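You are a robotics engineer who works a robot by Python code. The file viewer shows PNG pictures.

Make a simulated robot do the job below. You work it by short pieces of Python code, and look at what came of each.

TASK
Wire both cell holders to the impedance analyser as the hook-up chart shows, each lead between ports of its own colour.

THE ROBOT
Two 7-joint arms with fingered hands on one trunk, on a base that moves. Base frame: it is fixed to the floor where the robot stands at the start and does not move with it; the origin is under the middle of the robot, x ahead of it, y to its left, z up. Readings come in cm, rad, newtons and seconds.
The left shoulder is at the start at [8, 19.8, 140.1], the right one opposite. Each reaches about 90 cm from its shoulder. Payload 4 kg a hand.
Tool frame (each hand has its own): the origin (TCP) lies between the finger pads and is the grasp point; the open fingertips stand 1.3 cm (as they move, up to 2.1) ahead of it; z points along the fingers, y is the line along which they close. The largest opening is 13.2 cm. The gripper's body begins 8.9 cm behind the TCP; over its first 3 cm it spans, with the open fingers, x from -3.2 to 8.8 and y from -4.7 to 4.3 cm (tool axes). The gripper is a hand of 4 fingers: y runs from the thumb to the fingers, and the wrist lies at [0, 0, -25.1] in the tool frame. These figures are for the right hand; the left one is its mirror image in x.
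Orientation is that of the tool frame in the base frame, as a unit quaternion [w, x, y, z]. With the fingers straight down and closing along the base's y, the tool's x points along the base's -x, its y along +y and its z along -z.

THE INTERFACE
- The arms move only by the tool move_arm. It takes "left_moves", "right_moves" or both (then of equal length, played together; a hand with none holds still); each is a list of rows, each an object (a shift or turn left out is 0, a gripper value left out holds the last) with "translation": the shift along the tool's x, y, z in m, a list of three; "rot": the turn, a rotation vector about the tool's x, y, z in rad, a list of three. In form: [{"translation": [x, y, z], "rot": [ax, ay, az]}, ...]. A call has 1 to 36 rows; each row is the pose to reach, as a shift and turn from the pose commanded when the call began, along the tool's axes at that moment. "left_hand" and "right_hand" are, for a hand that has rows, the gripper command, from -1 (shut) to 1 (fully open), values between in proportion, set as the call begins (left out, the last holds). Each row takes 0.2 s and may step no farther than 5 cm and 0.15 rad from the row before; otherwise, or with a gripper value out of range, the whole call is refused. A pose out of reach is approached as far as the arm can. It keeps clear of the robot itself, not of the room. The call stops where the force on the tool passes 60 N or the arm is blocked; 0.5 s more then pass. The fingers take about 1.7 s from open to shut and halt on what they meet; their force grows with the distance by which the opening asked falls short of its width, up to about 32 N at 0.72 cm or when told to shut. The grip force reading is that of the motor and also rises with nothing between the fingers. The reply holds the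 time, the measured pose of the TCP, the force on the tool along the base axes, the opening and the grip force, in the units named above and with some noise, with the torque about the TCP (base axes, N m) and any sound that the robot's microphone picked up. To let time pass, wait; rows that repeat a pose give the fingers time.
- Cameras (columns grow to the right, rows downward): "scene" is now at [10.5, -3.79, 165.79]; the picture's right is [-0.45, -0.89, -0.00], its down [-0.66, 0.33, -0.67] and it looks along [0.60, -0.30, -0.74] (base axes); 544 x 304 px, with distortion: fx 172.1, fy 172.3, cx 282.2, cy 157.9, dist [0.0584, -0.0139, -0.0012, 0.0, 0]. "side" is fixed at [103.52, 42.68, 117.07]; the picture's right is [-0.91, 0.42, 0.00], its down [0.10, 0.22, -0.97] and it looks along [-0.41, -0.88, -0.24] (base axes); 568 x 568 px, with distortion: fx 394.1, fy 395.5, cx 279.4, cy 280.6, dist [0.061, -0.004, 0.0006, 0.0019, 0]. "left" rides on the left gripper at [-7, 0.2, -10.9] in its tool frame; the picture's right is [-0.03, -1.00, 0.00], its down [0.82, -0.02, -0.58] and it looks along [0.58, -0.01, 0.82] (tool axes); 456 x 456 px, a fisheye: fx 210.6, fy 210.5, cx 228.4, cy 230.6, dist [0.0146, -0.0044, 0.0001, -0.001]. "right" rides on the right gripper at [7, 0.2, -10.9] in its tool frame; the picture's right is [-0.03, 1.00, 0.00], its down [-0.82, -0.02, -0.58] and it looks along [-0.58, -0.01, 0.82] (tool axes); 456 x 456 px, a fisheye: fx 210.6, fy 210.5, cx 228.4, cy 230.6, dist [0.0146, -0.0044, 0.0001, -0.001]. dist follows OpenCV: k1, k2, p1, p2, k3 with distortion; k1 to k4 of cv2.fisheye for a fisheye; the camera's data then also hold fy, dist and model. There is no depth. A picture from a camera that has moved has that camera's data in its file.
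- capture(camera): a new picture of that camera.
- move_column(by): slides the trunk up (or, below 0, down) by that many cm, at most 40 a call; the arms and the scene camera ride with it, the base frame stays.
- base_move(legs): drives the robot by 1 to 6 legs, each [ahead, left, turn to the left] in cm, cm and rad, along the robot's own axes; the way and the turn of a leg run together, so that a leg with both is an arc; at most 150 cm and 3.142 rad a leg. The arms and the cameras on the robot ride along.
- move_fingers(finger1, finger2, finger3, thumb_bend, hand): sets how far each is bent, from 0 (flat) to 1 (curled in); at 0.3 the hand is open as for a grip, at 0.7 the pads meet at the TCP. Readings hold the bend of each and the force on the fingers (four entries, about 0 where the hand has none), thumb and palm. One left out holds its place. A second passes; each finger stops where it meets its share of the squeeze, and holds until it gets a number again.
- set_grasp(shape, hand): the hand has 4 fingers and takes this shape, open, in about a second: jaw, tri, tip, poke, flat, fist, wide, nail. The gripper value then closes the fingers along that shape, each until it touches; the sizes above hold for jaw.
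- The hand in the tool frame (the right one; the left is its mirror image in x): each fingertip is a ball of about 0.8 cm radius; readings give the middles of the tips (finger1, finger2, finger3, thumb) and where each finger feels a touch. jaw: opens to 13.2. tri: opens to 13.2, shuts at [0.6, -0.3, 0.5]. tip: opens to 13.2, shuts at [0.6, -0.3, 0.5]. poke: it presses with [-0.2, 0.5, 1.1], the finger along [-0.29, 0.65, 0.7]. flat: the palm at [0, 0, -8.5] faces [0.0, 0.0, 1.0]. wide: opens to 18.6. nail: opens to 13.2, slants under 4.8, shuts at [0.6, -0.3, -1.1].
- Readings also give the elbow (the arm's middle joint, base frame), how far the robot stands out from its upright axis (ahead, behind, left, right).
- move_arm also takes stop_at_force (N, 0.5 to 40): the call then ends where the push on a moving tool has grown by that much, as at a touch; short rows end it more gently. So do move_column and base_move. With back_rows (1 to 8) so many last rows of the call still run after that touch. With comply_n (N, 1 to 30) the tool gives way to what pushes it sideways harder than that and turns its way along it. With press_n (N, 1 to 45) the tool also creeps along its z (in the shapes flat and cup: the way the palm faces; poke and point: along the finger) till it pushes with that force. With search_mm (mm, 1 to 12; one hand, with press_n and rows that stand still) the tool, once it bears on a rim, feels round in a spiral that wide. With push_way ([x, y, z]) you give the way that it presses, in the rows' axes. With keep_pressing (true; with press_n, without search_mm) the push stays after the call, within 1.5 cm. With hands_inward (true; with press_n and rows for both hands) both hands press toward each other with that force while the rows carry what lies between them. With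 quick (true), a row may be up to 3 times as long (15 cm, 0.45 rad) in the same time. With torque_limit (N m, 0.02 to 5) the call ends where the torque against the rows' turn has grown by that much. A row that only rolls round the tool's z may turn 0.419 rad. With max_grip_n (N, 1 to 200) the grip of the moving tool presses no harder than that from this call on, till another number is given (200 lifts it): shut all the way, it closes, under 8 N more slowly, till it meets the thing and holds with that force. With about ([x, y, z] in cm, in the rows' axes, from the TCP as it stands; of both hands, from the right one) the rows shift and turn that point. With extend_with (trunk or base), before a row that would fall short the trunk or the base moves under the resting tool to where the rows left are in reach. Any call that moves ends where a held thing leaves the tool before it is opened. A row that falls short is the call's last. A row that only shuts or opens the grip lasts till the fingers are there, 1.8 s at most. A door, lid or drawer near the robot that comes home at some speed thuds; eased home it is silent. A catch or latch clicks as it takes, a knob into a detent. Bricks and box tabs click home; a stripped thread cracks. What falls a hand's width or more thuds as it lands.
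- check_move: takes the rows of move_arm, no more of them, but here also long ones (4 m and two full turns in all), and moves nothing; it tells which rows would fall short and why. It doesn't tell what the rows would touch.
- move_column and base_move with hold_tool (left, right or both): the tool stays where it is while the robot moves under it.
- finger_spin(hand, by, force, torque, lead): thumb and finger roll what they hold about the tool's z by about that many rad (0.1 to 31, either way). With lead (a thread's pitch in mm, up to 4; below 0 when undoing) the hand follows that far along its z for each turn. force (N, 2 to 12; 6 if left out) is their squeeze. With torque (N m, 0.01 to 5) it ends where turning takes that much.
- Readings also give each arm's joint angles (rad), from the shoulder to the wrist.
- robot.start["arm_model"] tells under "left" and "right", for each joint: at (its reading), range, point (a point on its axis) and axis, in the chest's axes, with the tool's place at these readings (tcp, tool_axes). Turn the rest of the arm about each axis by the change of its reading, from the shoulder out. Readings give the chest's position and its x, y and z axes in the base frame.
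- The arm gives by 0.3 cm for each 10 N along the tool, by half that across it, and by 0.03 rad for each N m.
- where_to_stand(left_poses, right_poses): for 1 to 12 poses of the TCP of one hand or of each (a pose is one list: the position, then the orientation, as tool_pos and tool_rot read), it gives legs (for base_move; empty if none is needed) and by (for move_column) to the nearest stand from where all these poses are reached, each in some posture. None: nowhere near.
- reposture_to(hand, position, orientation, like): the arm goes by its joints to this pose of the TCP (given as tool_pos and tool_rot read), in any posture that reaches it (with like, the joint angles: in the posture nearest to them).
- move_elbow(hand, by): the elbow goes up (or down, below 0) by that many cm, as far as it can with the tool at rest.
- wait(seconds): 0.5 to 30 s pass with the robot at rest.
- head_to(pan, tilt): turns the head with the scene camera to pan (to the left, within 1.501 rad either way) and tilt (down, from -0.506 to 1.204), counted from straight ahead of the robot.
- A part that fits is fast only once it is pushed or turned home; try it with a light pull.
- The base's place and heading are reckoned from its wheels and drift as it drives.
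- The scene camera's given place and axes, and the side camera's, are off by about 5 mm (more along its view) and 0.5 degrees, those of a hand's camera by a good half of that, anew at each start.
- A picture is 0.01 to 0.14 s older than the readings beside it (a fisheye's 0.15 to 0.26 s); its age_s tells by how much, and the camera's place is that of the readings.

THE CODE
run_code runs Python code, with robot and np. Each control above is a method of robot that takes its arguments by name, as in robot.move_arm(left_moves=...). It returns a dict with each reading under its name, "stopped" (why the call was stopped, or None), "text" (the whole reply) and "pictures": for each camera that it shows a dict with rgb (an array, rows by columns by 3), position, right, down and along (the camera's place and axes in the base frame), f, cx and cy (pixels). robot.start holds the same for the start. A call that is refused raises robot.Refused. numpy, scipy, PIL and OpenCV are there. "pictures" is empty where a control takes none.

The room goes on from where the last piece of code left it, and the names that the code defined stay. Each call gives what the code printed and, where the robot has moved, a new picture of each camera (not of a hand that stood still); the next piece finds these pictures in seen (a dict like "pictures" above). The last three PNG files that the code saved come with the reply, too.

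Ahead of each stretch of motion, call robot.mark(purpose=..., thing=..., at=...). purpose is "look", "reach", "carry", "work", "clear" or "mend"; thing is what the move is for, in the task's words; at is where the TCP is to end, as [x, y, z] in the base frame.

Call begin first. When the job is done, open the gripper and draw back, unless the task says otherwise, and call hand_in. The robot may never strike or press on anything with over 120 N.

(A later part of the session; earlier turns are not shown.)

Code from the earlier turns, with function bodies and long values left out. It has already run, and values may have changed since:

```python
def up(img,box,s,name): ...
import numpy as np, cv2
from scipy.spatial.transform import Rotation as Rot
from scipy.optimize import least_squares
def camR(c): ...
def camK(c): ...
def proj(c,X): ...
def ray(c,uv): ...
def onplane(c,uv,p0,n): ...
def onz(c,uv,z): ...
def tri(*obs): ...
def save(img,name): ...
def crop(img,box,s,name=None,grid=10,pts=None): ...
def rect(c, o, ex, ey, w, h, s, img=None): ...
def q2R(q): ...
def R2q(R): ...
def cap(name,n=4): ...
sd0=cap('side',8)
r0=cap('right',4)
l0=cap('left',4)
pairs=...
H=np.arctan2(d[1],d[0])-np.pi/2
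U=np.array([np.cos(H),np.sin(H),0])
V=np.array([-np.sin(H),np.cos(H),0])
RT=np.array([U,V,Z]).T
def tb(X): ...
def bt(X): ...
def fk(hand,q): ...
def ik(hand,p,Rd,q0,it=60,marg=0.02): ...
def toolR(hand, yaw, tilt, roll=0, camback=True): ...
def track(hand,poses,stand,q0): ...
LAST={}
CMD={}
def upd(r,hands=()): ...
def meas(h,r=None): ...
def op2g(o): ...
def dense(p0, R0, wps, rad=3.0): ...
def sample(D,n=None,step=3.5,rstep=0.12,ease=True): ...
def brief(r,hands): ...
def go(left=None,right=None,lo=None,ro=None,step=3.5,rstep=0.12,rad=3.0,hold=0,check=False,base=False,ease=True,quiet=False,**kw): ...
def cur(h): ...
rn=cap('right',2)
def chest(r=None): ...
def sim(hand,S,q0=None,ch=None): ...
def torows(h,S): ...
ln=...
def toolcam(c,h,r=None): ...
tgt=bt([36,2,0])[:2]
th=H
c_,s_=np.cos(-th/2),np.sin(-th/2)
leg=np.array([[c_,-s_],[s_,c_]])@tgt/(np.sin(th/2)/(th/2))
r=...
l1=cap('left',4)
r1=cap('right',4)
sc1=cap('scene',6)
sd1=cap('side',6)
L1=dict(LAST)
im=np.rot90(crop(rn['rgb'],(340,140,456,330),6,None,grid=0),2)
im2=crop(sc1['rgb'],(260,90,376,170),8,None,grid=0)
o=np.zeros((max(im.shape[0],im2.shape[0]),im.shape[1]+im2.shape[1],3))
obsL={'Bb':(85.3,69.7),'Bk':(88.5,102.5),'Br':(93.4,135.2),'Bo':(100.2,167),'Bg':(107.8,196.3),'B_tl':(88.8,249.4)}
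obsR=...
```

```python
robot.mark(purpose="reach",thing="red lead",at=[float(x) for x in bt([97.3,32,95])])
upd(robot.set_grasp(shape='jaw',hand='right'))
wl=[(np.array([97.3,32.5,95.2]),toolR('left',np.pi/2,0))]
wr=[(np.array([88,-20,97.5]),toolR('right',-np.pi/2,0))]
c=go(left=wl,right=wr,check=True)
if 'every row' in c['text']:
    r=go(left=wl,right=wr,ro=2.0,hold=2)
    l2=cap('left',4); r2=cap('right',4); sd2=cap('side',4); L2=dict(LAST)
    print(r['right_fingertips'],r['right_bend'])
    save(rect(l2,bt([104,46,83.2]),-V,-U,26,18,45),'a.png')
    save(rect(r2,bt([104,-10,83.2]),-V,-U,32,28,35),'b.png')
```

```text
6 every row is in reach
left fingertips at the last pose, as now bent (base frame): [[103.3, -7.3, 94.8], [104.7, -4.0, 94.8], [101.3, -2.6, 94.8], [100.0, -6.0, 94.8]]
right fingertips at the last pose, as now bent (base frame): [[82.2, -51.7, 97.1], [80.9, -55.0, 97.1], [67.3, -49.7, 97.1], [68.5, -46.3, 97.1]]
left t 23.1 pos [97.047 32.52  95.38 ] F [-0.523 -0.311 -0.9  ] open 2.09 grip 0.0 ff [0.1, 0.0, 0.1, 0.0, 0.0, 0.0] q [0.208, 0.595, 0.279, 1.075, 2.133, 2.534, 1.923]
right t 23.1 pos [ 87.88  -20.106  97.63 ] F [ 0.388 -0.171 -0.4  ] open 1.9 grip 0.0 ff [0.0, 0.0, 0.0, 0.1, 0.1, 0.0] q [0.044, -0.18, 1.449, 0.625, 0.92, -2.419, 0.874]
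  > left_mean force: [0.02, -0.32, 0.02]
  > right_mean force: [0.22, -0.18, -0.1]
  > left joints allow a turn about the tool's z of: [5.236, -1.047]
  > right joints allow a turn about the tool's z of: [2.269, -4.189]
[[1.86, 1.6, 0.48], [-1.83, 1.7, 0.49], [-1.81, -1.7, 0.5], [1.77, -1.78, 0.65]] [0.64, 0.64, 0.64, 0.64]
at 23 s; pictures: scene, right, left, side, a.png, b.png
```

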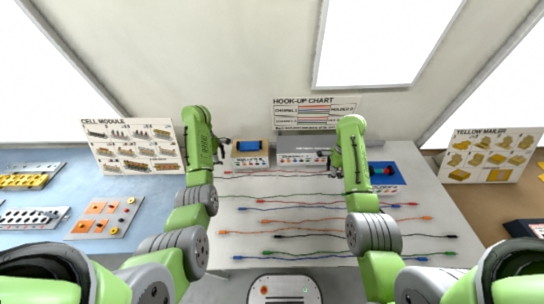

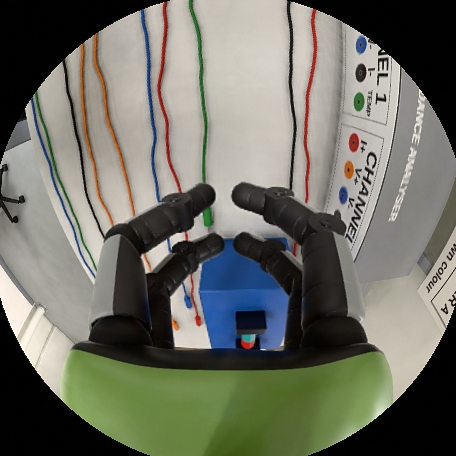

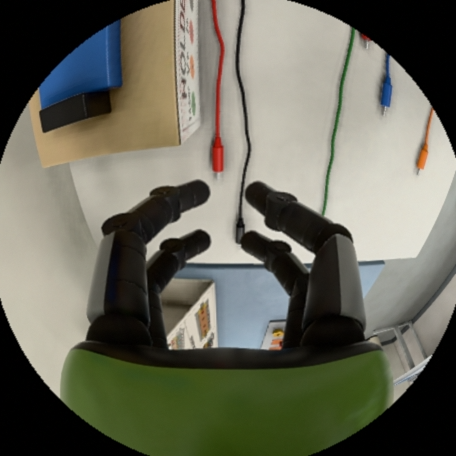

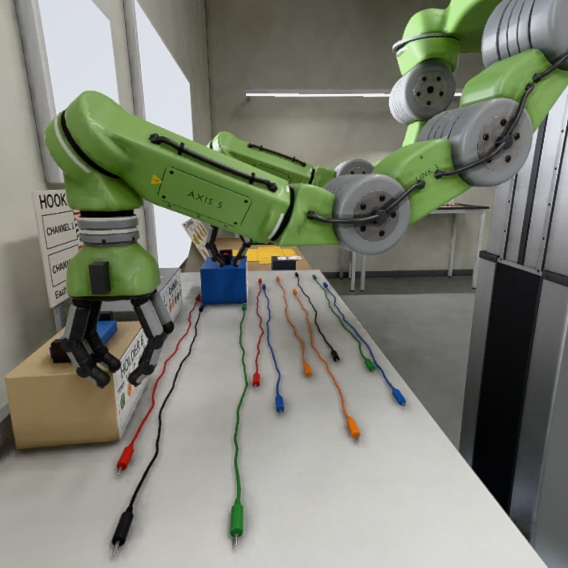

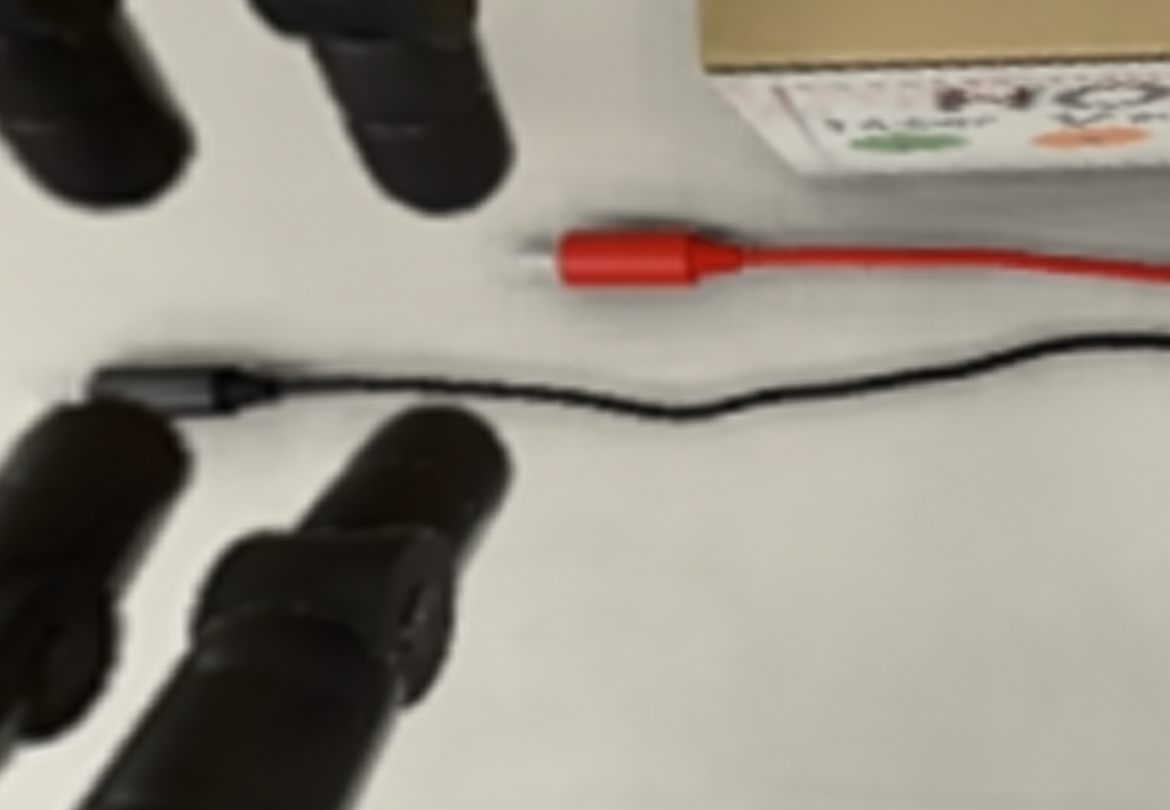

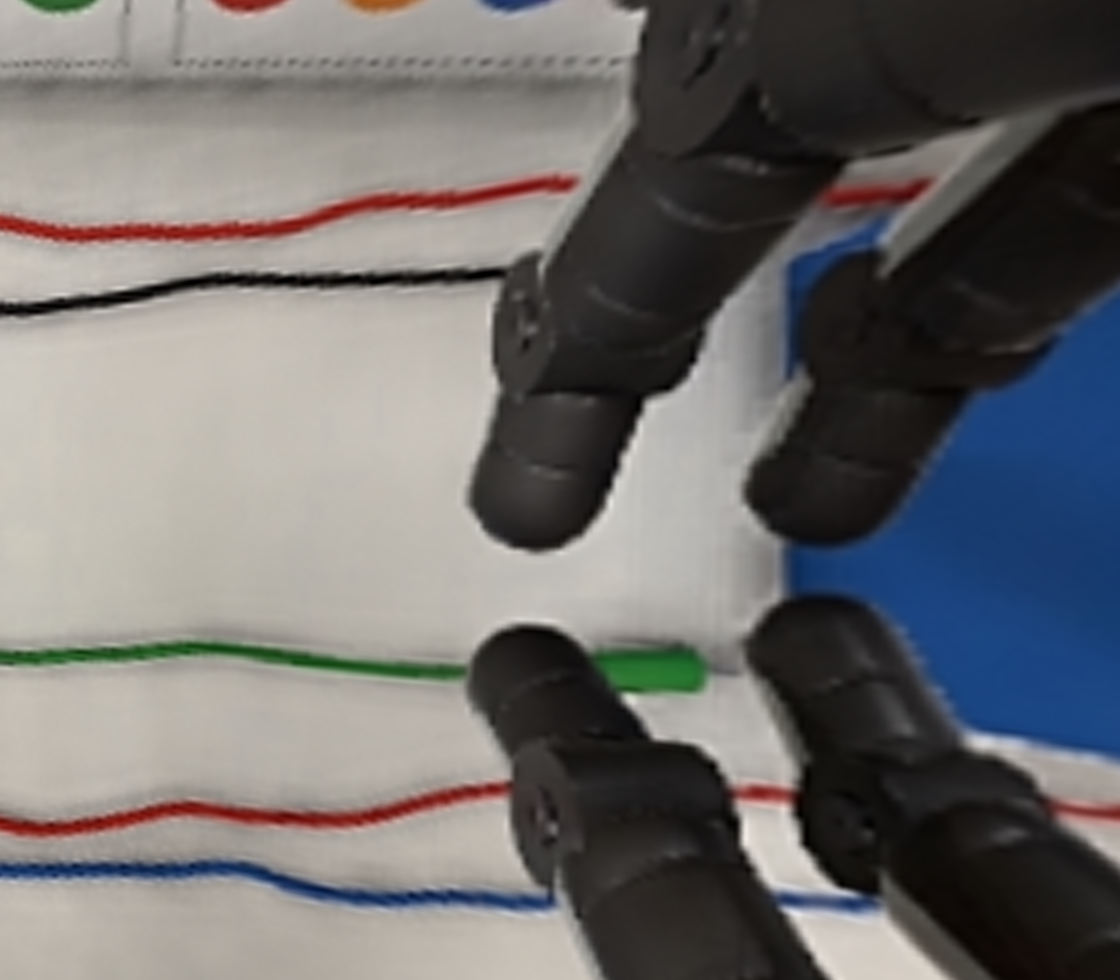

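```python
src4=r'''
PL=dict(r=0.6,L=3.0,c0=0.42,c1=0.24,cl=1.0)
def score(img,col):
    img=img.astype(np.float32); R,G,B=img[...,0],img[...,1],img[...,2]; m=img.max(-1)
    if col=='r': s=(R-np.maximum(G,B))
    elif col=='o': s=(R-B)-12
    elif col=='b': s=(B-R)+8
    elif col=='g': s=(G-0.5*(R+B))-3
    else: return None
    return s
def axis_of(yaw,pit): return np.array([np.cos(yaw)*np.cos(pit),np.sin(yaw)*np.cos(pit),np.sin(pit)])
def plug_sd(o,D,F,a,pl,pin=False):
    # silhouette distance (cm) of rays to a plug with front face centre F and pin direction a
    mid=F-a*1.8; t0=D@(mid-o)
    ts=t0[:,None]+np.linspace(-2.6,2.6,53)[None]
    q=o-F; s=-(q@a+ts*(D@a)[:,None])
    d2=q@q+2*ts*(D@q)[:,None]+ts**2
    rho=np.sqrt(np.maximum(d2-s**2,0))
    def seg(s0,s1,r):
        dx=rho-r; dy=np.maximum(s0-s,s-s1)
        return np.hypot(np.maximum(dx,0),np.maximum(dy,0))+np.minimum(np.maximum(dx,dy),0)
    if pin: return seg(-1.4,0,0.2).min(1),t0
    rc=pl['c0']+(pl['c1']-pl['c0'])*np.clip((s-pl['L'])/pl['cl'],0,1)
    d=np.minimum(seg(0,pl['L'],pl['r']),seg(pl['L']-.3,pl['L']+pl['cl'],rc))
    return d.min(1),t0
def tabcam(c):
    d=dict(c)
    for k in ['position','right','down','along']: d[k]=tb(c[k])
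    return d
def finger_sd(o,D,tips):
    # rough outline of the four fingers in the tool frame
    best=np.full(len(D),9.)
    for t in tips:
        t=np.array(t,float); sg=np.sign(t[1]) if abs(t[1])>.2 else 1
        for s in np.linspace(0,1,5):
            p=t+np.array([0,sg*1.4,-1.6])*s
            best=np.minimum(best,np.linalg.norm(np.cross(D,p-o),axis=1)-0.8-0.15*s)
    return best
def prep(c,col,F,a,fing=None,marg=0.9):
    pts=proj(c,[F+a*1.5,F-a*4.5]); dist=np.linalg.norm(F-c['position']); m=c['f']/dist*1.8+3
    x0,y0=np.maximum(np.floor(pts.min(0)-m),0).astype(int); x1,y1=np.minimum(np.ceil(pts.max(0)+m),np.array(c['rgb'].shape[1::-1])).astype(int)
    xx,yy=np.meshgrid(np.arange(x0,x1),np.arange(y0,y1)); uv=np.stack([xx.ravel(),yy.ravel()],1)
    D=ray(c,uv); o=np.array(c['position']); im=c['rgb'][y0:y1,x0:x1].astype(np.float32).reshape(-1,3)
    d,t0=plug_sd(o,D,F,a,PL); keep=d<marg
    dc,_=plug_sd(o,D,F-a*4.2,a,dict(r=.3,L=2,c0=.3,c1=.3,cl=.1)); keep&=(dc>0.1)
    w=np.ones(len(D))
    if fing is not None:
        fp,fR,tips=fing
        fd=finger_sd(fR.T@(o-fp),D@fR,tips)
        w[fd<(0.12 if col=='k' else 0.02)]=0
    s=score(im,col); lum=im.max(1)
    if s is None:
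        ring=keep&(d>0.25)&(w>0)
        bg=np.percentile(lum[ring],35) if ring.sum()>5 else 150
        fg=np.percentile(lum[keep&(d<0.1)],45); S=np.clip((bg*.8-lum)/(bg*.8-fg),0,1)
    else:
        sn=s/np.maximum(lum,40); ins=keep&(d<0.15)
        ref=np.percentile(s[ins],70); refn=np.percentile(sn[ins],70)
        S=np.clip(np.maximum(s/ref,np.where(sn>0.6*refn,sn/refn*0.9,0)),0,1)
        S[S<0.15]=0
        w[(lum<55)&(sn<0.4*refn)]=0
    keep&=w>0
    return dict(o=o,D=D[keep],S=S[keep],k=c['f']/dist,box=(x0,y0,x1,y1),c=c)
def fitplug(views,col,F,yaw,pit=0.,free=('x','y','yaw'),prior=None,its=3,pl=None):
    # views: list of (camera, fingers or None) in one frame
    par=dict(x=F[0],y=F[1],z=F[2],yaw=yaw,pit=pit,**(pl or PL))
    def un(v):
        p=dict(par); p.update(dict(zip(free,v))); return p
    for it in range(its):
        F=np.array([par['x'],par['y'],par['z']]); a=axis_of(par['yaw'],par['pit'])
        Ps=[prep(c,col,F,a,f,marg=(1.0,0.6,0.45)[min(it,2)]) for c,f in views]
        blur=(2.0,0.9,0.55)[min(it,2)]
        def res(v):
            p=un(v); F=np.array([p['x'],p['y'],p['z']]); a=axis_of(p['yaw'],p['pit']); out=[]
            for P in Ps:
                d,_=plug_sd(P['o'],P['D'],F,a,p); out.append(1/(1+np.exp(np.clip(d*P['k']/blur,-30,30)))-P['S'])
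            if prior: out.append(np.atleast_1d(prior(p,F,a)))
            return np.concatenate(out)
        s=least_squares(res,[par[k] for k in free],diff_step=None,x_scale=0.1,jac=lambda v:np.stack([(res(v+e*2e-3)-res(v-e*2e-3))/4e-3 for e in np.eye(len(v))],1),max_nfev=14)
        par=un(s.x)
    par['F']=np.array([par['x'],par['y'],par['z']]); par['a']=axis_of(par['yaw'],par['pit']); par['rms']=float(np.sqrt(np.mean(s.fun**2))); par['Ps']=Ps
    return par
def overlay(par,s=None,size=420):
    ims=[]
    for P in par['Ps']:
        x0,y0,x1,y1=P['box']; c=P['c']; s_=max(2,int(size/max(x1-x0,y1-y0)))
        im=crop(c['rgb'],P['box'],s_,None,grid=0).copy()
        xx,yy=np.meshgrid((np.arange(0,im.shape[1],2)+1)/s_-.5+x0,(np.arange(0,im.shape[0],2)+1)/s_-.5+y0)
        D=ray(c,np.stack([xx.ravel(),yy.ravel()],1))
        for pin in (False,True):
            d,_=plug_sd(P['o'],D,par['F'],par['a'],par,pin)
            M=cv2.resize(d.reshape(xx.shape).astype(np.float32),im.shape[1::-1])<0
            cs,_=cv2.findContours(M.astype(np.uint8),cv2.RETR_LIST,cv2.CHAIN_APPROX_NONE)
            for k in cs:
                for p in k[::4,0]: im[p[1],p[0]]=(255,255,0) if not pin else (255,0,255)
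        ims.append(im)
    return ims
def tile(ims,name):
    h=max(i.shape[0] for i in ims); save(np.hstack([np.pad(i,((0,h-i.shape[0]),(0,6),(0,0))) for i in ims]),name)
def show(p): print({k:round(float(p[k]),3) for k in ['x','y','z','yaw','pit','r','L','c0','c1','cl','rms']})
def fing(h,r=None):
    r=r or LAST; p,R=meas(h,r); return tb(p),RT.T@R,r[h+'_fingertips']
'''
open('v.py','w').write(src4); exec(src4)
import time; t=time.time()
v1=(tabcam(l1),fing('left',L1)); v2=(tabcam(l2),fing('left',L2))
pb=fitplug([v1,v2],'b',[78.2,22.8,83.1],np.pi/2,free=('x','y','z','yaw','r','L','c0','c1')); show(pb)
po=fitplug([v1,v2],'o',[68.6,29.6,83.1],np.pi/2,free=('x','y','z','yaw','r','L')); show(po)
pr=fitplug([v2],'r',[98.2,33.5,pb['z']],np.pi/2,free=('x','y','yaw','r','L','c0','c1')); show(pr)
tile(overlay(pb)+overlay(po)+overlay(pr),'a.png'); print(time.time()-t)
crop(l2['rgb'],(160,90,250,190),10,'b.png')
crop(r2['rgb'],(320,20,420,220),7,'c.png')
```

```text
{'x': 78.363, 'y': 22.757, 'z': 83.192, 'yaw': 1.589, 'pit': 0.0, 'r': 0.582, 'L': 3.025, 'c0': 0.441, 'c1': 0.217, 'cl': 1.0, 'rms': 0.098}
{'x': 68.727, 'y': 29.473, 'z': 83.277, 'yaw': 1.595, 'pit': 0.0, 'r': 0.596, 'L': 3.002, 'c0': 0.42, 'c1': 0.24, 'cl': 1.0, 'rms': 0.126}
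{'x': 98.223, 'y': 33.412, 'z': 83.192, 'yaw': 1.587, 'pit': 0.0, 'r': 0.607, 'L': 2.96, 'c0': 0.481, 'c1': 0.239, 'cl': 1.0, 'rms': 0.057}
8.36834979057312
at 23 s; pictures: a.png, b.png, c.png
```

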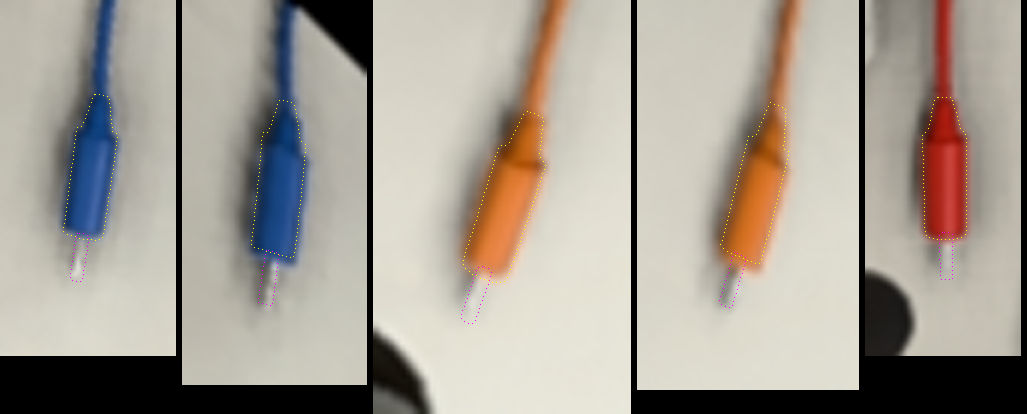

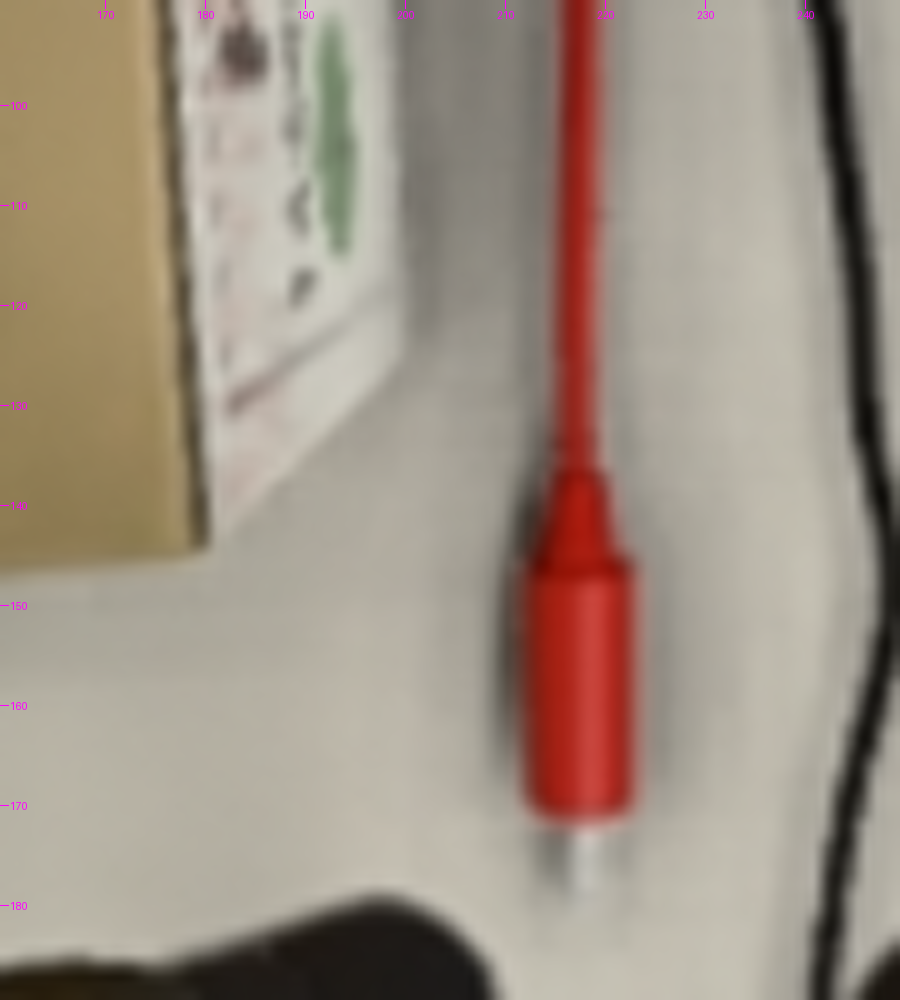

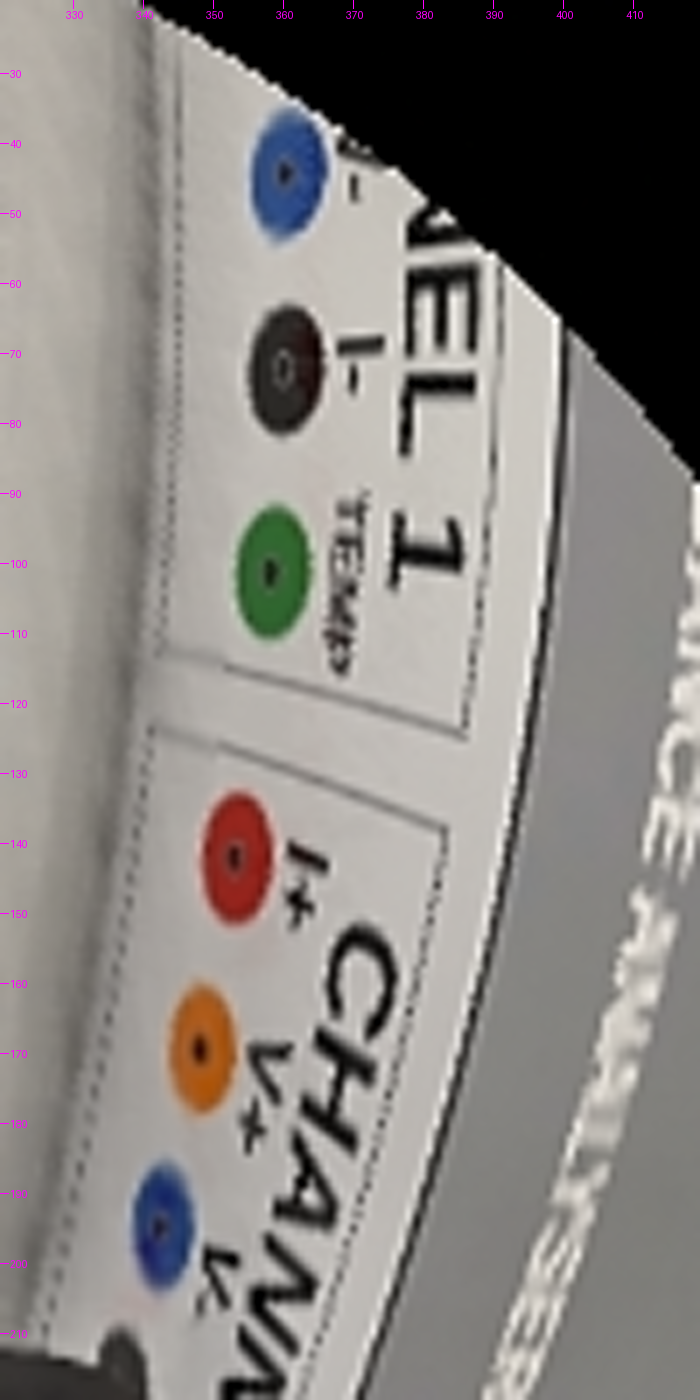

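```python
print(tri((tabcam(l1),(88.8,249.4)),(tabcam(l2),(180.3,144.5))), onz(tabcam(l2),(199.5,125),82.6), tri((tabcam(l1),(107.8,196.3)),(tabcam(l2),(193,104))))
print('table edge',onz(tabcam(l2),[(228,264),(340,260)],82.6))
def snap(h,n=3):
    # still pictures of one camera with the mean of the readings
    Rs=[robot.capture(camera=h) for i in range(n)]
    L=[x['pictures'][h] for x in Rs]; c=dict(L[-1]); c['rgb']=np.mean([l['rgb'].astype(np.float32) for l in L],0)
    for k in ['position','right','down','along']: c[k]=np.mean([l[k] for l in L],0)
    rd={k:v for k,v in Rs[-1].items() if k!='pictures'}
    for s in ('left','right'):
        if s+'_tool_pos' not in rd: continue
        rd[s+'_tool_pos']=np.mean([x[s+'_tool_pos'] for x in Rs],0)
        q=np.array([x[s+'_tool_rot'] for x in Rs]); q*=np.sign(q@q[0])[:,None]; rd[s+'_tool_rot']=q.mean(0)
    if 'left_tool_pos' in rd: upd(rd,['left','right'])
    c=tabcam(c); c['rd']=dict(LAST); c['h']=h
    if h in ('left','right'): c['fing']=fing(h)
    return c
x=robot.capture(camera='left'); print(list(x.keys())[:8])
for i in range(5):
    x=robot.capture(camera='left'); print(x.get('left_tool_pos'),x.get('left_tool_rot'),x['pictures']['left']['position'],x['pictures']['left']['along'])
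```

```text
(array([100.299,  28.275,  92.721]), [array([1. , 0.8]), array([-1.3, -1.3])]) [100.257  28.282  82.6  ] (array([100.334,  25.733,  86.836]), [array([0.9, 0.7]), array([-1., -1.])])
table edge [[96.749 48.701 82.6  ]
 [77.572 48.048 82.6  ]]
['stopped', 'text', 'taken', 'pictures']
None None [ 99.78 -11.49 106.31] [ 0.199  0.541 -0.817]
None None [ 99.78 -11.49 106.31] [ 0.199  0.541 -0.817]
None None [ 99.78 -11.49 106.31] [ 0.199  0.541 -0.817]
None None [ 99.78 -11.49 106.31] [ 0.199  0.541 -0.817]
None None [ 99.78 -11.49 106.31] [ 0.199  0.541 -0.817]
at 23 s; pictures: none, as the robot has not moved
```

```python
for c,h,rd in [(l0,'left',robot.start),(ln,'left',None),(l1,'left',L1),(l2,'left',L2),(r0,'right',robot.start),(r1,'right',L1),(r2,'right',L2)]:
    if rd is None: continue
    t=toolcam(c,h,rd); print(h,t['position'],t['right'],t['along'])
print(x['pictures']['left']['along'].tolist(), L2['left_tool_pos'],L2['left_tool_rot'], x['text'], x['taken'])
print(seen['left']['position'],seen['left']['along'].tolist(), robot.start['pictures']['left']['position'], l0['position'])
print(r['pictures'].keys(), [ (k,v['position']) for k,v in r['pictures'].items()])
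```

```text
left [ -6.818   0.21  -11.004] [-0.026 -1.     0.   ] [ 0.578 -0.015  0.816]
left [ -6.911   0.041 -10.931] [-0.025 -1.    -0.   ] [ 0.578 -0.015  0.816]
left [ -7.004   0.132 -10.911] [-0.026 -1.     0.001] [ 0.579 -0.014  0.815]
right [  6.972   0.21  -10.746] [-0.025  1.    -0.001] [-0.58  -0.013  0.814]
right [  6.954   0.158 -10.819] [-0.026  1.    -0.002] [-0.578 -0.013  0.816]
right [  6.988   0.258 -10.797] [-0.026  1.    -0.002] [-0.577 -0.014  0.817]
[0.1994, 0.5414, -0.8168] [102.23, -4.96, 95.38] [0.001, 0.827, 0.562, -0.001] taken 
[ 99.78 -11.49 106.31] [0.1994, 0.5414, -0.8168] [ 45.55  -3.19 109.6 ] [ 45.55  -3.19 109.6 ]
dict_keys([]) []
at 23 s; pictures: none, as the robot has not moved
```

```python
def mk(right,along):
    a=np.array(along,float); a/=np.linalg.norm(a); r_=np.array(right,float); r_-=a*(a@r_); r_/=np.linalg.norm(r_)
    return np.array([r_,np.cross(a,r_),a]).T
MOUNT={'left':(np.array([-6.97,0.18,-10.9]),mk([-0.0256,-1,0.0003],[0.578,-0.0145,0.816])),
       'right':(np.array([6.97,0.2,-10.86]),mk([-0.0256,1,-0.001],[-0.578,-0.0138,0.816]))}
CAL={h:np.zeros(6) for h in MOUNT}
def toolfromcam(c,h):
    R=camR(c)@MOUNT[h][1].T; return np.array(c['position'])-R@MOUNT[h][0],R
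def sync(*hs):
    for h in hs: CMD[h]=toolfromcam(robot.capture(camera=h)['pictures'][h],h)
def calib(c,cal=None):
    # camera data with the estimated mount error applied
    d=dict(c); cal=CAL[c['h']] if cal is None else cal; p0,R0=c['raw']
    R=R0@Rot.from_rotvec(cal[3:]).as_matrix(); d['position']=p0+R0@cal[:3]; d['right'],d['down'],d['along']=R.T
    return d
def wrap(c,h,rd):
    c=tabcam(c); c['h']=h; c['raw']=(np.array(c['position']),camR(c)); c['tool']=toolfromcam(c,h); c['tips']=np.array(rd[h+'_fingertips'])
    c['fing']=(c['tool'][0],c['tool'][1],c['tips']); return calib(c)
SN={}
def snap(h,name=None,n=3):
    c=cap(h,n)
    if h not in MOUNT: c=tabcam(c)
    else:
        CMD[h]=toolfromcam(c,h); c=wrap(c,h,LAST)
    if name: SN[name]=c
    return c
for nm,c,h,rd in [('l1',l1,'left',L1),('l2',l2,'left',L2),('r1',r1,'right',L1),('r2',r2,'right',L2)]: SN[nm]=wrap(c,h,rd)
sync('left','right'); print(cur('left'),cur('right'))
Rg=toolR('left',np.pi/2-0.02,0,0.05)
robot.mark(purpose="reach",thing="red lead's left plug",at=[float(x) for x in bt([98.2,33.7,84])])
r=go(left=[(np.array([98.1,33.7,92.5]),Rg),(np.array([98.15,33.7,85.6]),Rg)],hold=2,step=3)
c=snap('left','l3'); print(c['tool'])
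p=fitplug([(c,c['fing'])],'r',[98.22,33.41,83.2],1.587); show(p)
p2=fitplug([(c,c['fing']),(SN['l2'],None)],'r',[98.22,33.41,83.2],1.587,free=('x','y','z','yaw')); show(p2)
tile(overlay(p)+overlay(p2),'a.png')
```

```text
(array([97.001, 32.501, 95.4  ]), array([[ 0.005,  1.   ,  0.001],
       [ 1.   , -0.005, -0.001],
       [-0.001,  0.001, -1.   ]])) (array([ 87.938, -20.074,  97.557]), array([[-0.001,  1.   ,  0.003],
       [ 1.   ,  0.001, -0.003],
       [-0.003,  0.003, -1.   ]]))
left t 24.6 pos [98.071 33.746 85.46 ] F [-0.434 -0.813  0.1  ] open 2.09 grip 0.0 ff [0.0, 0.0, 0.0, 0.0, 0.1, 0.1] q [0.229, 0.658, 0.031, 1.004, 2.484, 2.012, 2.236]
  > left_mean force: [-0.15, 0.01, -0.22]
  > right_mean force: [-0.17, 0.03, 0.18]
  > left joints allow a turn about the tool's z of: [5.236, -0.698]
(array([98.212, 33.658, 85.552]), array([[ 0.014,  0.999,  0.05 ],
       [ 1.   , -0.014,  0.002],
       [ 0.003,  0.05 , -0.999]]))
{'x': 98.401, 'y': 33.117, 'z': 83.2, 'yaw': 1.583, 'pit': 0.0, 'r': 0.6, 'L': 3.0, 'c0': 0.42, 'c1': 0.24, 'cl': 1.0, 'rms': 0.084}
{'x': 98.384, 'y': 33.369, 'z': 82.746, 'yaw': 1.585, 'pit': 0.0, 'r': 0.6, 'L': 3.0, 'c0': 0.42, 'c1': 0.24, 'cl': 1.0, 'rms': 0.14}
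at 25 s; pictures: scene, left, side, a.png
```

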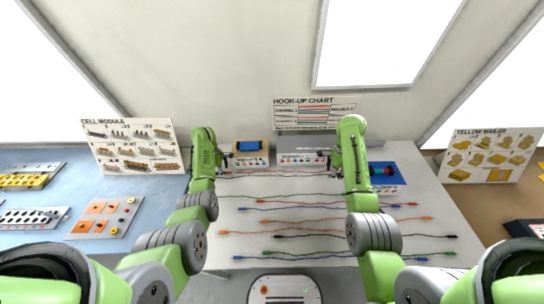

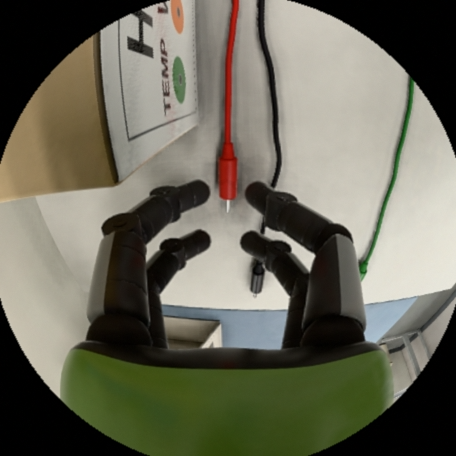

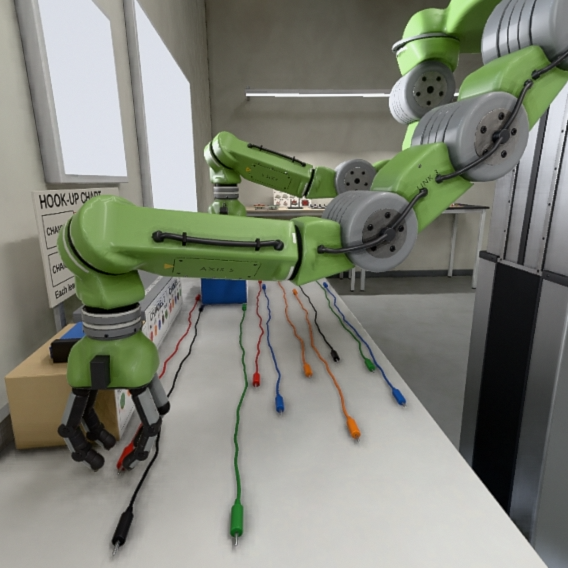

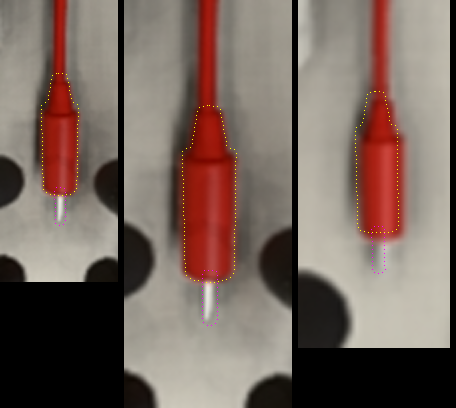

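```python
r=go(left=[(np.array([98.35,33.6,84.6]),Rg),(np.array([98.35,33.6,83.0]),Rg)],step=0.35,rad=0.3,ease=False,stop_at_force=2.5)
print(r['text'])
c=snap('left','l4'); print(c['tool'])
```

```text
left t 26.8 pos [98.486 33.672 83.62 ] F [ 0.197 -0.782  0.1  ] open 2.12 grip 0.1 ff [0.0, 0.0, 0.1, 0.0, 0.4, 0.1] q [0.225, 0.691, -0.01, 0.939, 2.538, 1.909, 2.283]
STOPPED stopped in row 8 (left hand): the force on the tool changed by as much as was asked; the commanded pose now lies on the row's line, as far along as the tool got
  > left_touch: [-, -, -, [-1.84, -2.01, 1.42]]
  > left joints allow a turn about the tool's z of: [5.236, -0.698]
  > stopped in row 8 (left hand): the force on the tool changed by as much as was asked; the commanded pose now lies on the row's line, as far along as the tool got
t: 26.8
left_tool_pos: [103.99, -4.41, 83.62]
left_tool_rot: [0.02, 0.832, 0.554, 0.014]
left_contact_force: [-0.1, -0.8, 0.1]
left_ft_torque: [-0.04, -0.04, 0.01]
left_opening: 2.12
left_gripper_force: 0.1
left_shape: tip
left_bend: [0.64, 0.64, 0.64, 0.63]
left_finger forces: [0.0, 0.0, 0.1, 0.0, 0.4, 0.1]
left_fingertips: [[-1.79, 1.84, 0.52], [1.87, 1.72, 0.52], [1.78, -1.79, 0.47], [-1.86, -1.76, 0.49]]
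left_touch: [-, -, -, [-1.84, -2.01, 1.42]]
left_joint angles: [0.225, 0.691, -0.01, 0.939, 2.538, 1.909, 2.283]
left_elbow: [72.34, 0.69, 110.98]
right_tool_pos: [74.58, -50.67, 97.63]
right_tool_rot: [0.002, 0.825, 0.565, -0.001]
right_contact_force: [-1.0, -0.2, 0.6]
right_ft_torque: [-0.03, 0.0, -0.02]
right_opening: 1.9
right_gripper_force: 0.0
right_shape: jaw
right_bend: [0.64, 0.64, 0.64, 0.65]
right_finger forces: [0.0, 0.0, 0.0, 0.0, 0.0, 0.0]
right_fingertips: [[1.81, 1.78, 0.55], [-1.81, 1.81, 0.45], [-1.74, -1.75, 0.51], [1.77, -1.78, 0.65]]
right_joint angles: [0.044, -0.18, 1.449, 0.625, 0.92, -2.419, 0.876]
right_elbow: [46.8, -38.13, 116.65]
left joints allow a turn about the tool's z of: [5.236, -0.698]
trunk travel left (down, up): [-75.6, 8.4]
robot x, y, heading: [33.8, -11.61, -0.375]
stands out: [68.6, 27.5, 38.1, 27.6]
chest position: [34.15, -11.29, 134.59]
chest axes: [[0.9305, -0.3663, -0.003], [0.3663, 0.9305, -0.0003], [0.0029, -0.0008, 1.0]]
head pan, tilt: [0.002, 0.901]
stopped in row 8 (left hand): the force on the tool changed by as much as was asked; the commanded pose now lies on the row's line, as far along as the tool got
(array([98.496, 33.507, 83.431]), array([[ 0.023,  0.999,  0.048],
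       [ 1.   , -0.023, -0.   ],
       [ 0.001,  0.048, -0.999]]))
at 27 s; pictures: scene, left, side
```

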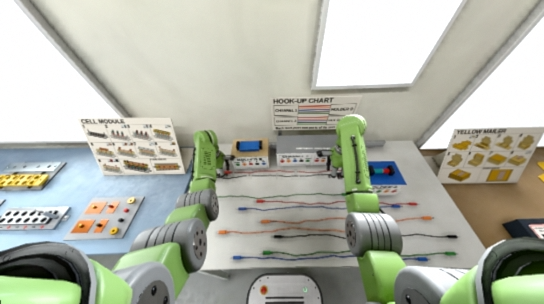

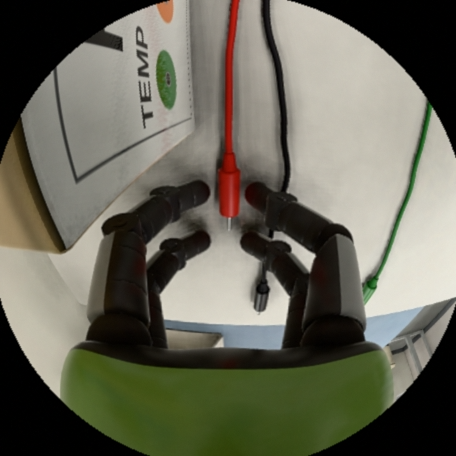

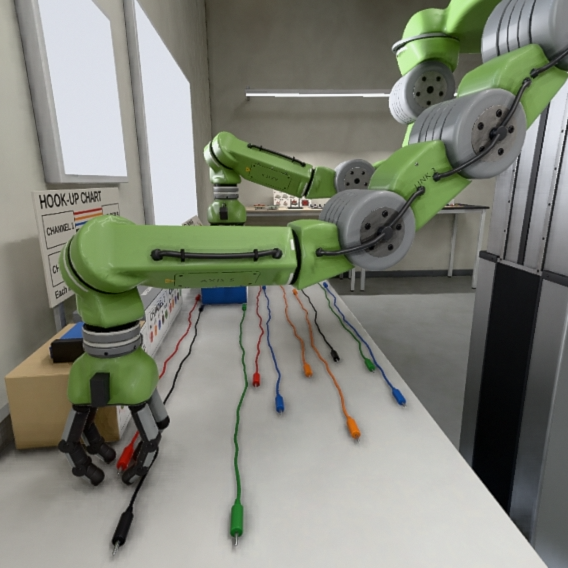

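```python
p=fitplug([(c,c['fing'])],'r',[98.4,33.4,82.7],1.587,free=('x','y','z','yaw')); show(p)
tp,tR=c['tool']; print('in tool',tR.T@(p['F']-tp),tR.T@p['a'])
p2=fitplug([(c,c['fing']),(SN['l3'],SN['l3']['fing'])],'r',[98.4,33.4,82.7],1.587,free=('x','y','z','yaw','r','L','c0','c1')); show(p2)
tile(overlay(p)+overlay(p2)+[crop(c['rgb'],(170,140,290,270),5,None,pts=proj(c,[tp+tR@t for t in c['tips']]))],'a.png')
```

```text
{'x': 98.477, 'y': 33.195, 'z': 83.003, 'yaw': 1.585, 'pit': 0.0, 'r': 0.6, 'L': 3.0, 'c0': 0.42, 'c1': 0.24, 'cl': 1.0, 'rms': 0.089}
in tool [-0.313 -0.032  0.426] [ 0.999 -0.037 -0.001]
{'x': 98.491, 'y': 33.664, 'z': 82.095, 'yaw': 1.584, 'pit': 0.0, 'r': 0.657, 'L': 2.959, 'c0': 0.524, 'c1': 0.315, 'cl': 1.0, 'rms': 0.088}
at 27 s; pictures: a.png
```

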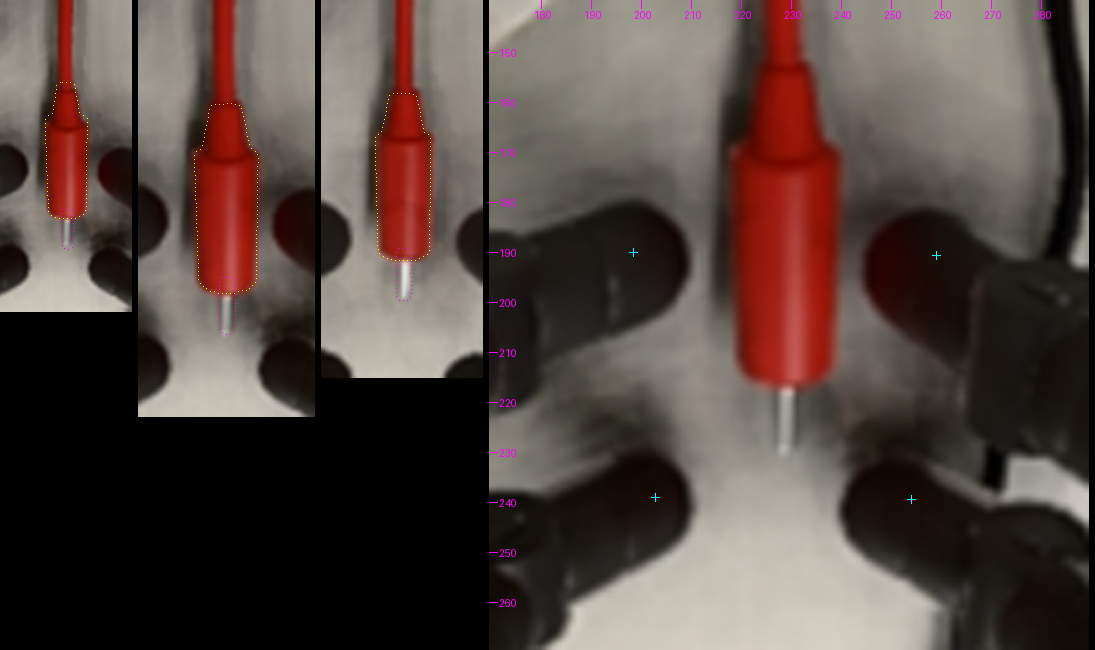

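```python
robot.mark(purpose="work",thing="red lead's left plug",at=[float(x) for x in bt([98.4,37.6,83.6])])
tp,tR=c['tool']
r=go(left=[(tp+[0,0,0.08],tR)],lo=0,hold=3,max_grip_n=20)
print(r['left_fingertips'],r['left_bend'])
c=snap('left','l5'); print(c['tool'][0])
r=go(left=[(c['tool'][0]+[-0.1,4.2,0.1],tR)],step=2)
print(r['left_fingertips'])
c=snap('left','l6'); print(c['tool'][0])
tile([crop(SN[k]['rgb'],(170,120,290,290),5,None) for k in ('l5','l6')],'a.png')
```

```text
left t 28.5 pos [98.463 33.705 83.77 ] F [-0.554  0.321  1.7  ] open 0.65 grip 12.5 ff [13.7, 0.0, 0.0, 0.0, 14.2, 0.0] q [0.227, 0.686, -0.007, 0.948, 2.534, 1.918, 2.278]
  > left_mean force: [0.36, 0.04, 0.23]
  > left_touch: [[-1.83, 0.49, 0.77], -, -, [-1.79, -0.78, 0.68]]
  > right_mean force: [-0.05, -0.07, -0.16]
  > left joints allow a turn about the tool's z of: [5.236, -0.698]
[[-1.82, 0.89, 0.36], [1.78, 0.47, 0.37], [1.78, -0.51, 0.48], [-1.83, -1.17, 0.44]] [0.7, 0.72, 0.71, 0.67]
[98.231 33.685 83.593]
left t 29.7 pos [98.316 38.017 83.79 ] F [ 0.4   -1.025  0.9  ] open 0.58 grip 5.3 ff [3.7, 0.0, 0.0, 0.1, 3.6, 0.0] q [0.302, 0.74, -0.024, 0.878, 2.559, 1.876, 2.222]
  > left_touch: [[-1.76, 0.41, 0.79], -, -, [-1.81, -0.73, 0.81]]
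  > left joints allow a turn about the tool's z of: [5.236, -0.698]
[[-1.82, 0.92, 0.54], [1.86, 0.62, 0.44], [1.9, -0.62, 0.4], [-1.9, -1.22, 0.48]]
[98.191 37.792 83.751]
at 30 s; pictures: scene, left, side, a.png
```

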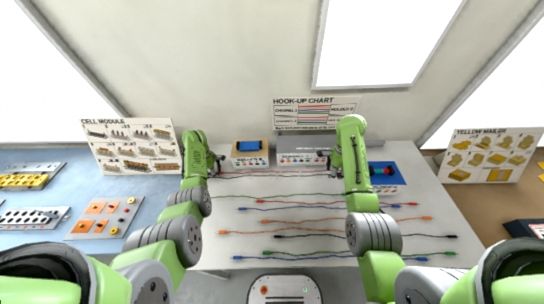

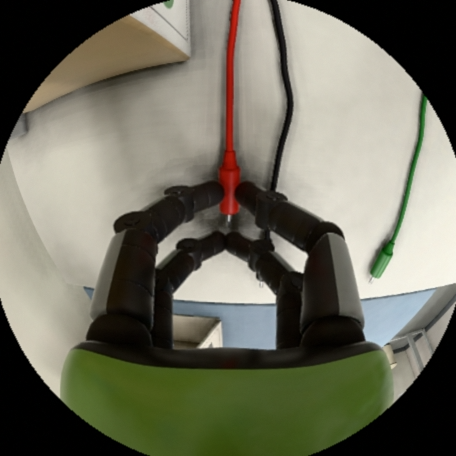

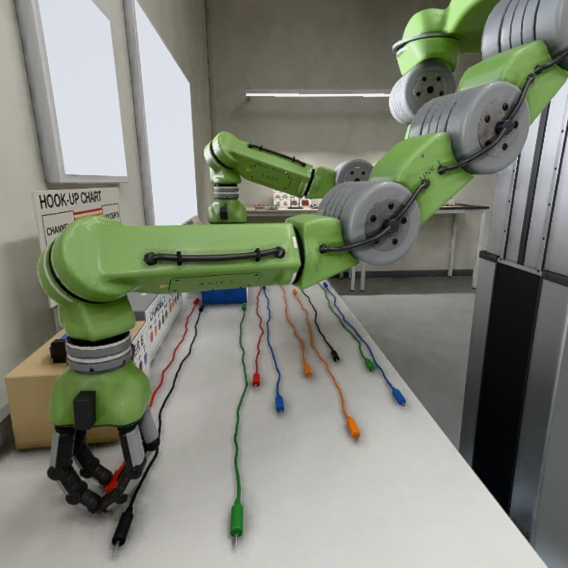

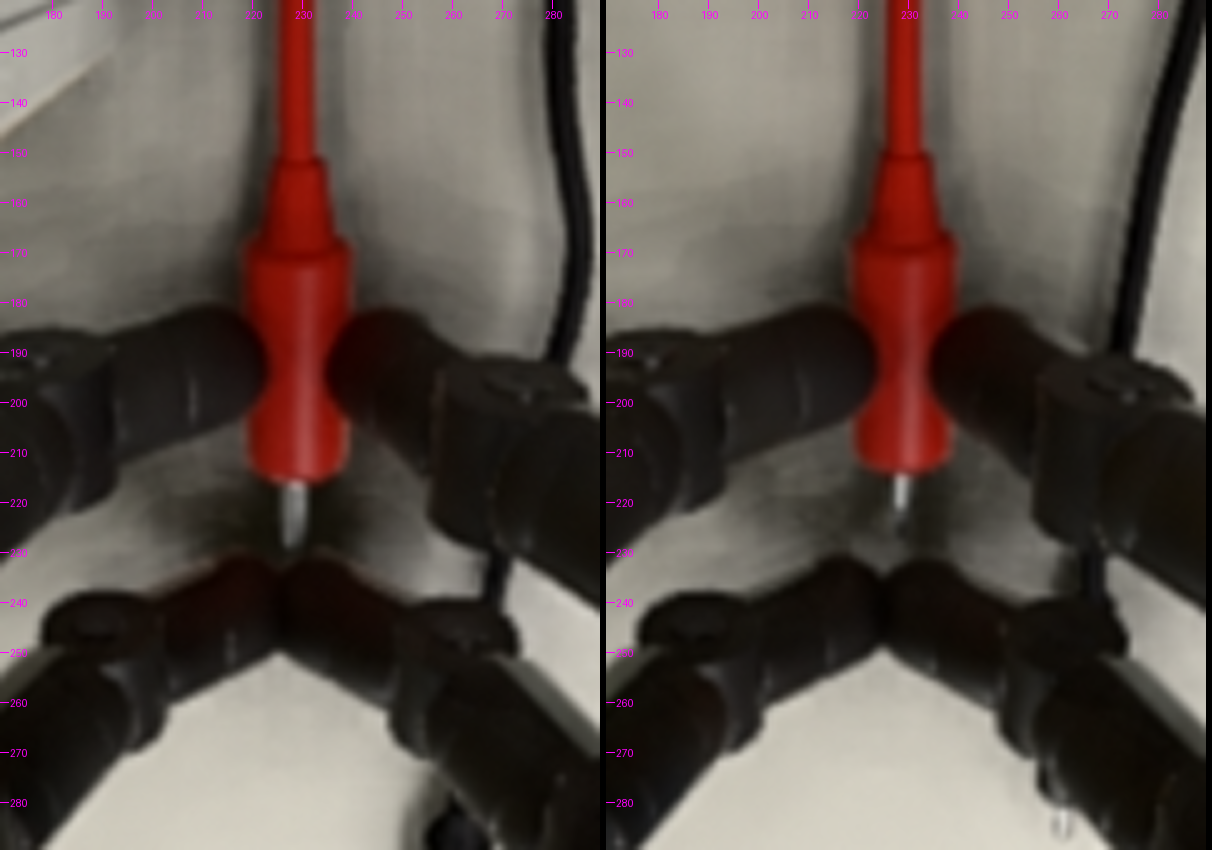

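```python
tp,tR=c['tool']
R0=toolR('left',np.pi/2,0,0)
r=go(left=[(np.array([99.0,41.3,83.55]),R0)],step=2)
robot.mark(purpose="reach",thing="red lead's left plug",at=[float(x) for x in bt([99,37.7,83.5])])
r=go(left=[(np.array([99.0,41.3,83.55]),R0)],lo=2.3,hold=1)
r=go(left=[(np.array([99.05,37.8,83.75]),R0)],step=2,hold=1)
c=snap('left','l7'); tp,tR=c['tool']; print(tp)
PL.update(r=0.625,L=3.05,c0=0.48,c1=0.28)
p=fitplug([(c,c['fing'])],'r',[99.1,41,82.6],1.587); show(p); print('in tool',tR.T@(p['F']-tp),tR.T@p['a'])
tile(overlay(p)+[crop(c['rgb'],(170,160,290,300),5,None)],'a.png')
```

```text
left t 31.2 pos [99.088 41.516 83.78 ] F [-0.155 -0.704  3.4  ] open 0.61 grip 5.1 ff [5.3, 0.0, 0.0, 0.0, 4.8, 0.1] q [0.349, 0.974, -0.127, 0.586, 2.62, 1.714, 2.271]
  > left_touch: [[-2.01, 0.39, 0.88], -, -, [-1.95, -0.74, 0.85]]
  > left joints allow a turn about the tool's z of: [5.411, -0.698]
left t 34.2 pos [99.    41.493 83.73 ] F [ 0.652  0.254 -0.8  ] open 2.42 grip 0.0 ff [0.0, 0.0, 0.0, 0.0, 0.1, 0.0] q [0.349, 0.958, -0.119, 0.606, 2.609, 1.731, 2.264]
  > left_mean force: [0.09, -0.1, 0.49]
  > right_mean force: [0.05, 0.15, 0.03]
  > left joints allow a turn about the tool's z of: [5.236, -0.698]
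left t 35.8 pos [99.25  38.016 83.65 ] F [ 0.87  -0.305 -0.3  ] open 2.42 grip 0.0 ff [0.0, 0.1, 0.1, 0.0, 0.0, 0.1] q [0.29, 0.874, -0.077, 0.703, 2.576, 1.806, 2.29]
  > left joints allow a turn about the tool's z of: [5.411, -0.698]
[99.129 37.89  83.607]
{'x': 99.003, 'y': 41.253, 'z': 82.6, 'yaw': 1.6, 'pit': 0.0, 'r': 0.625, 'L': 3.05, 'c0': 0.48, 'c1': 0.28, 'cl': 1.0, 'rms': 0.067}
in tool [ 3.361 -0.129  1.01 ] [ 1.    -0.03   0.001]
at 36 s; pictures: scene, left, side, a.png
```

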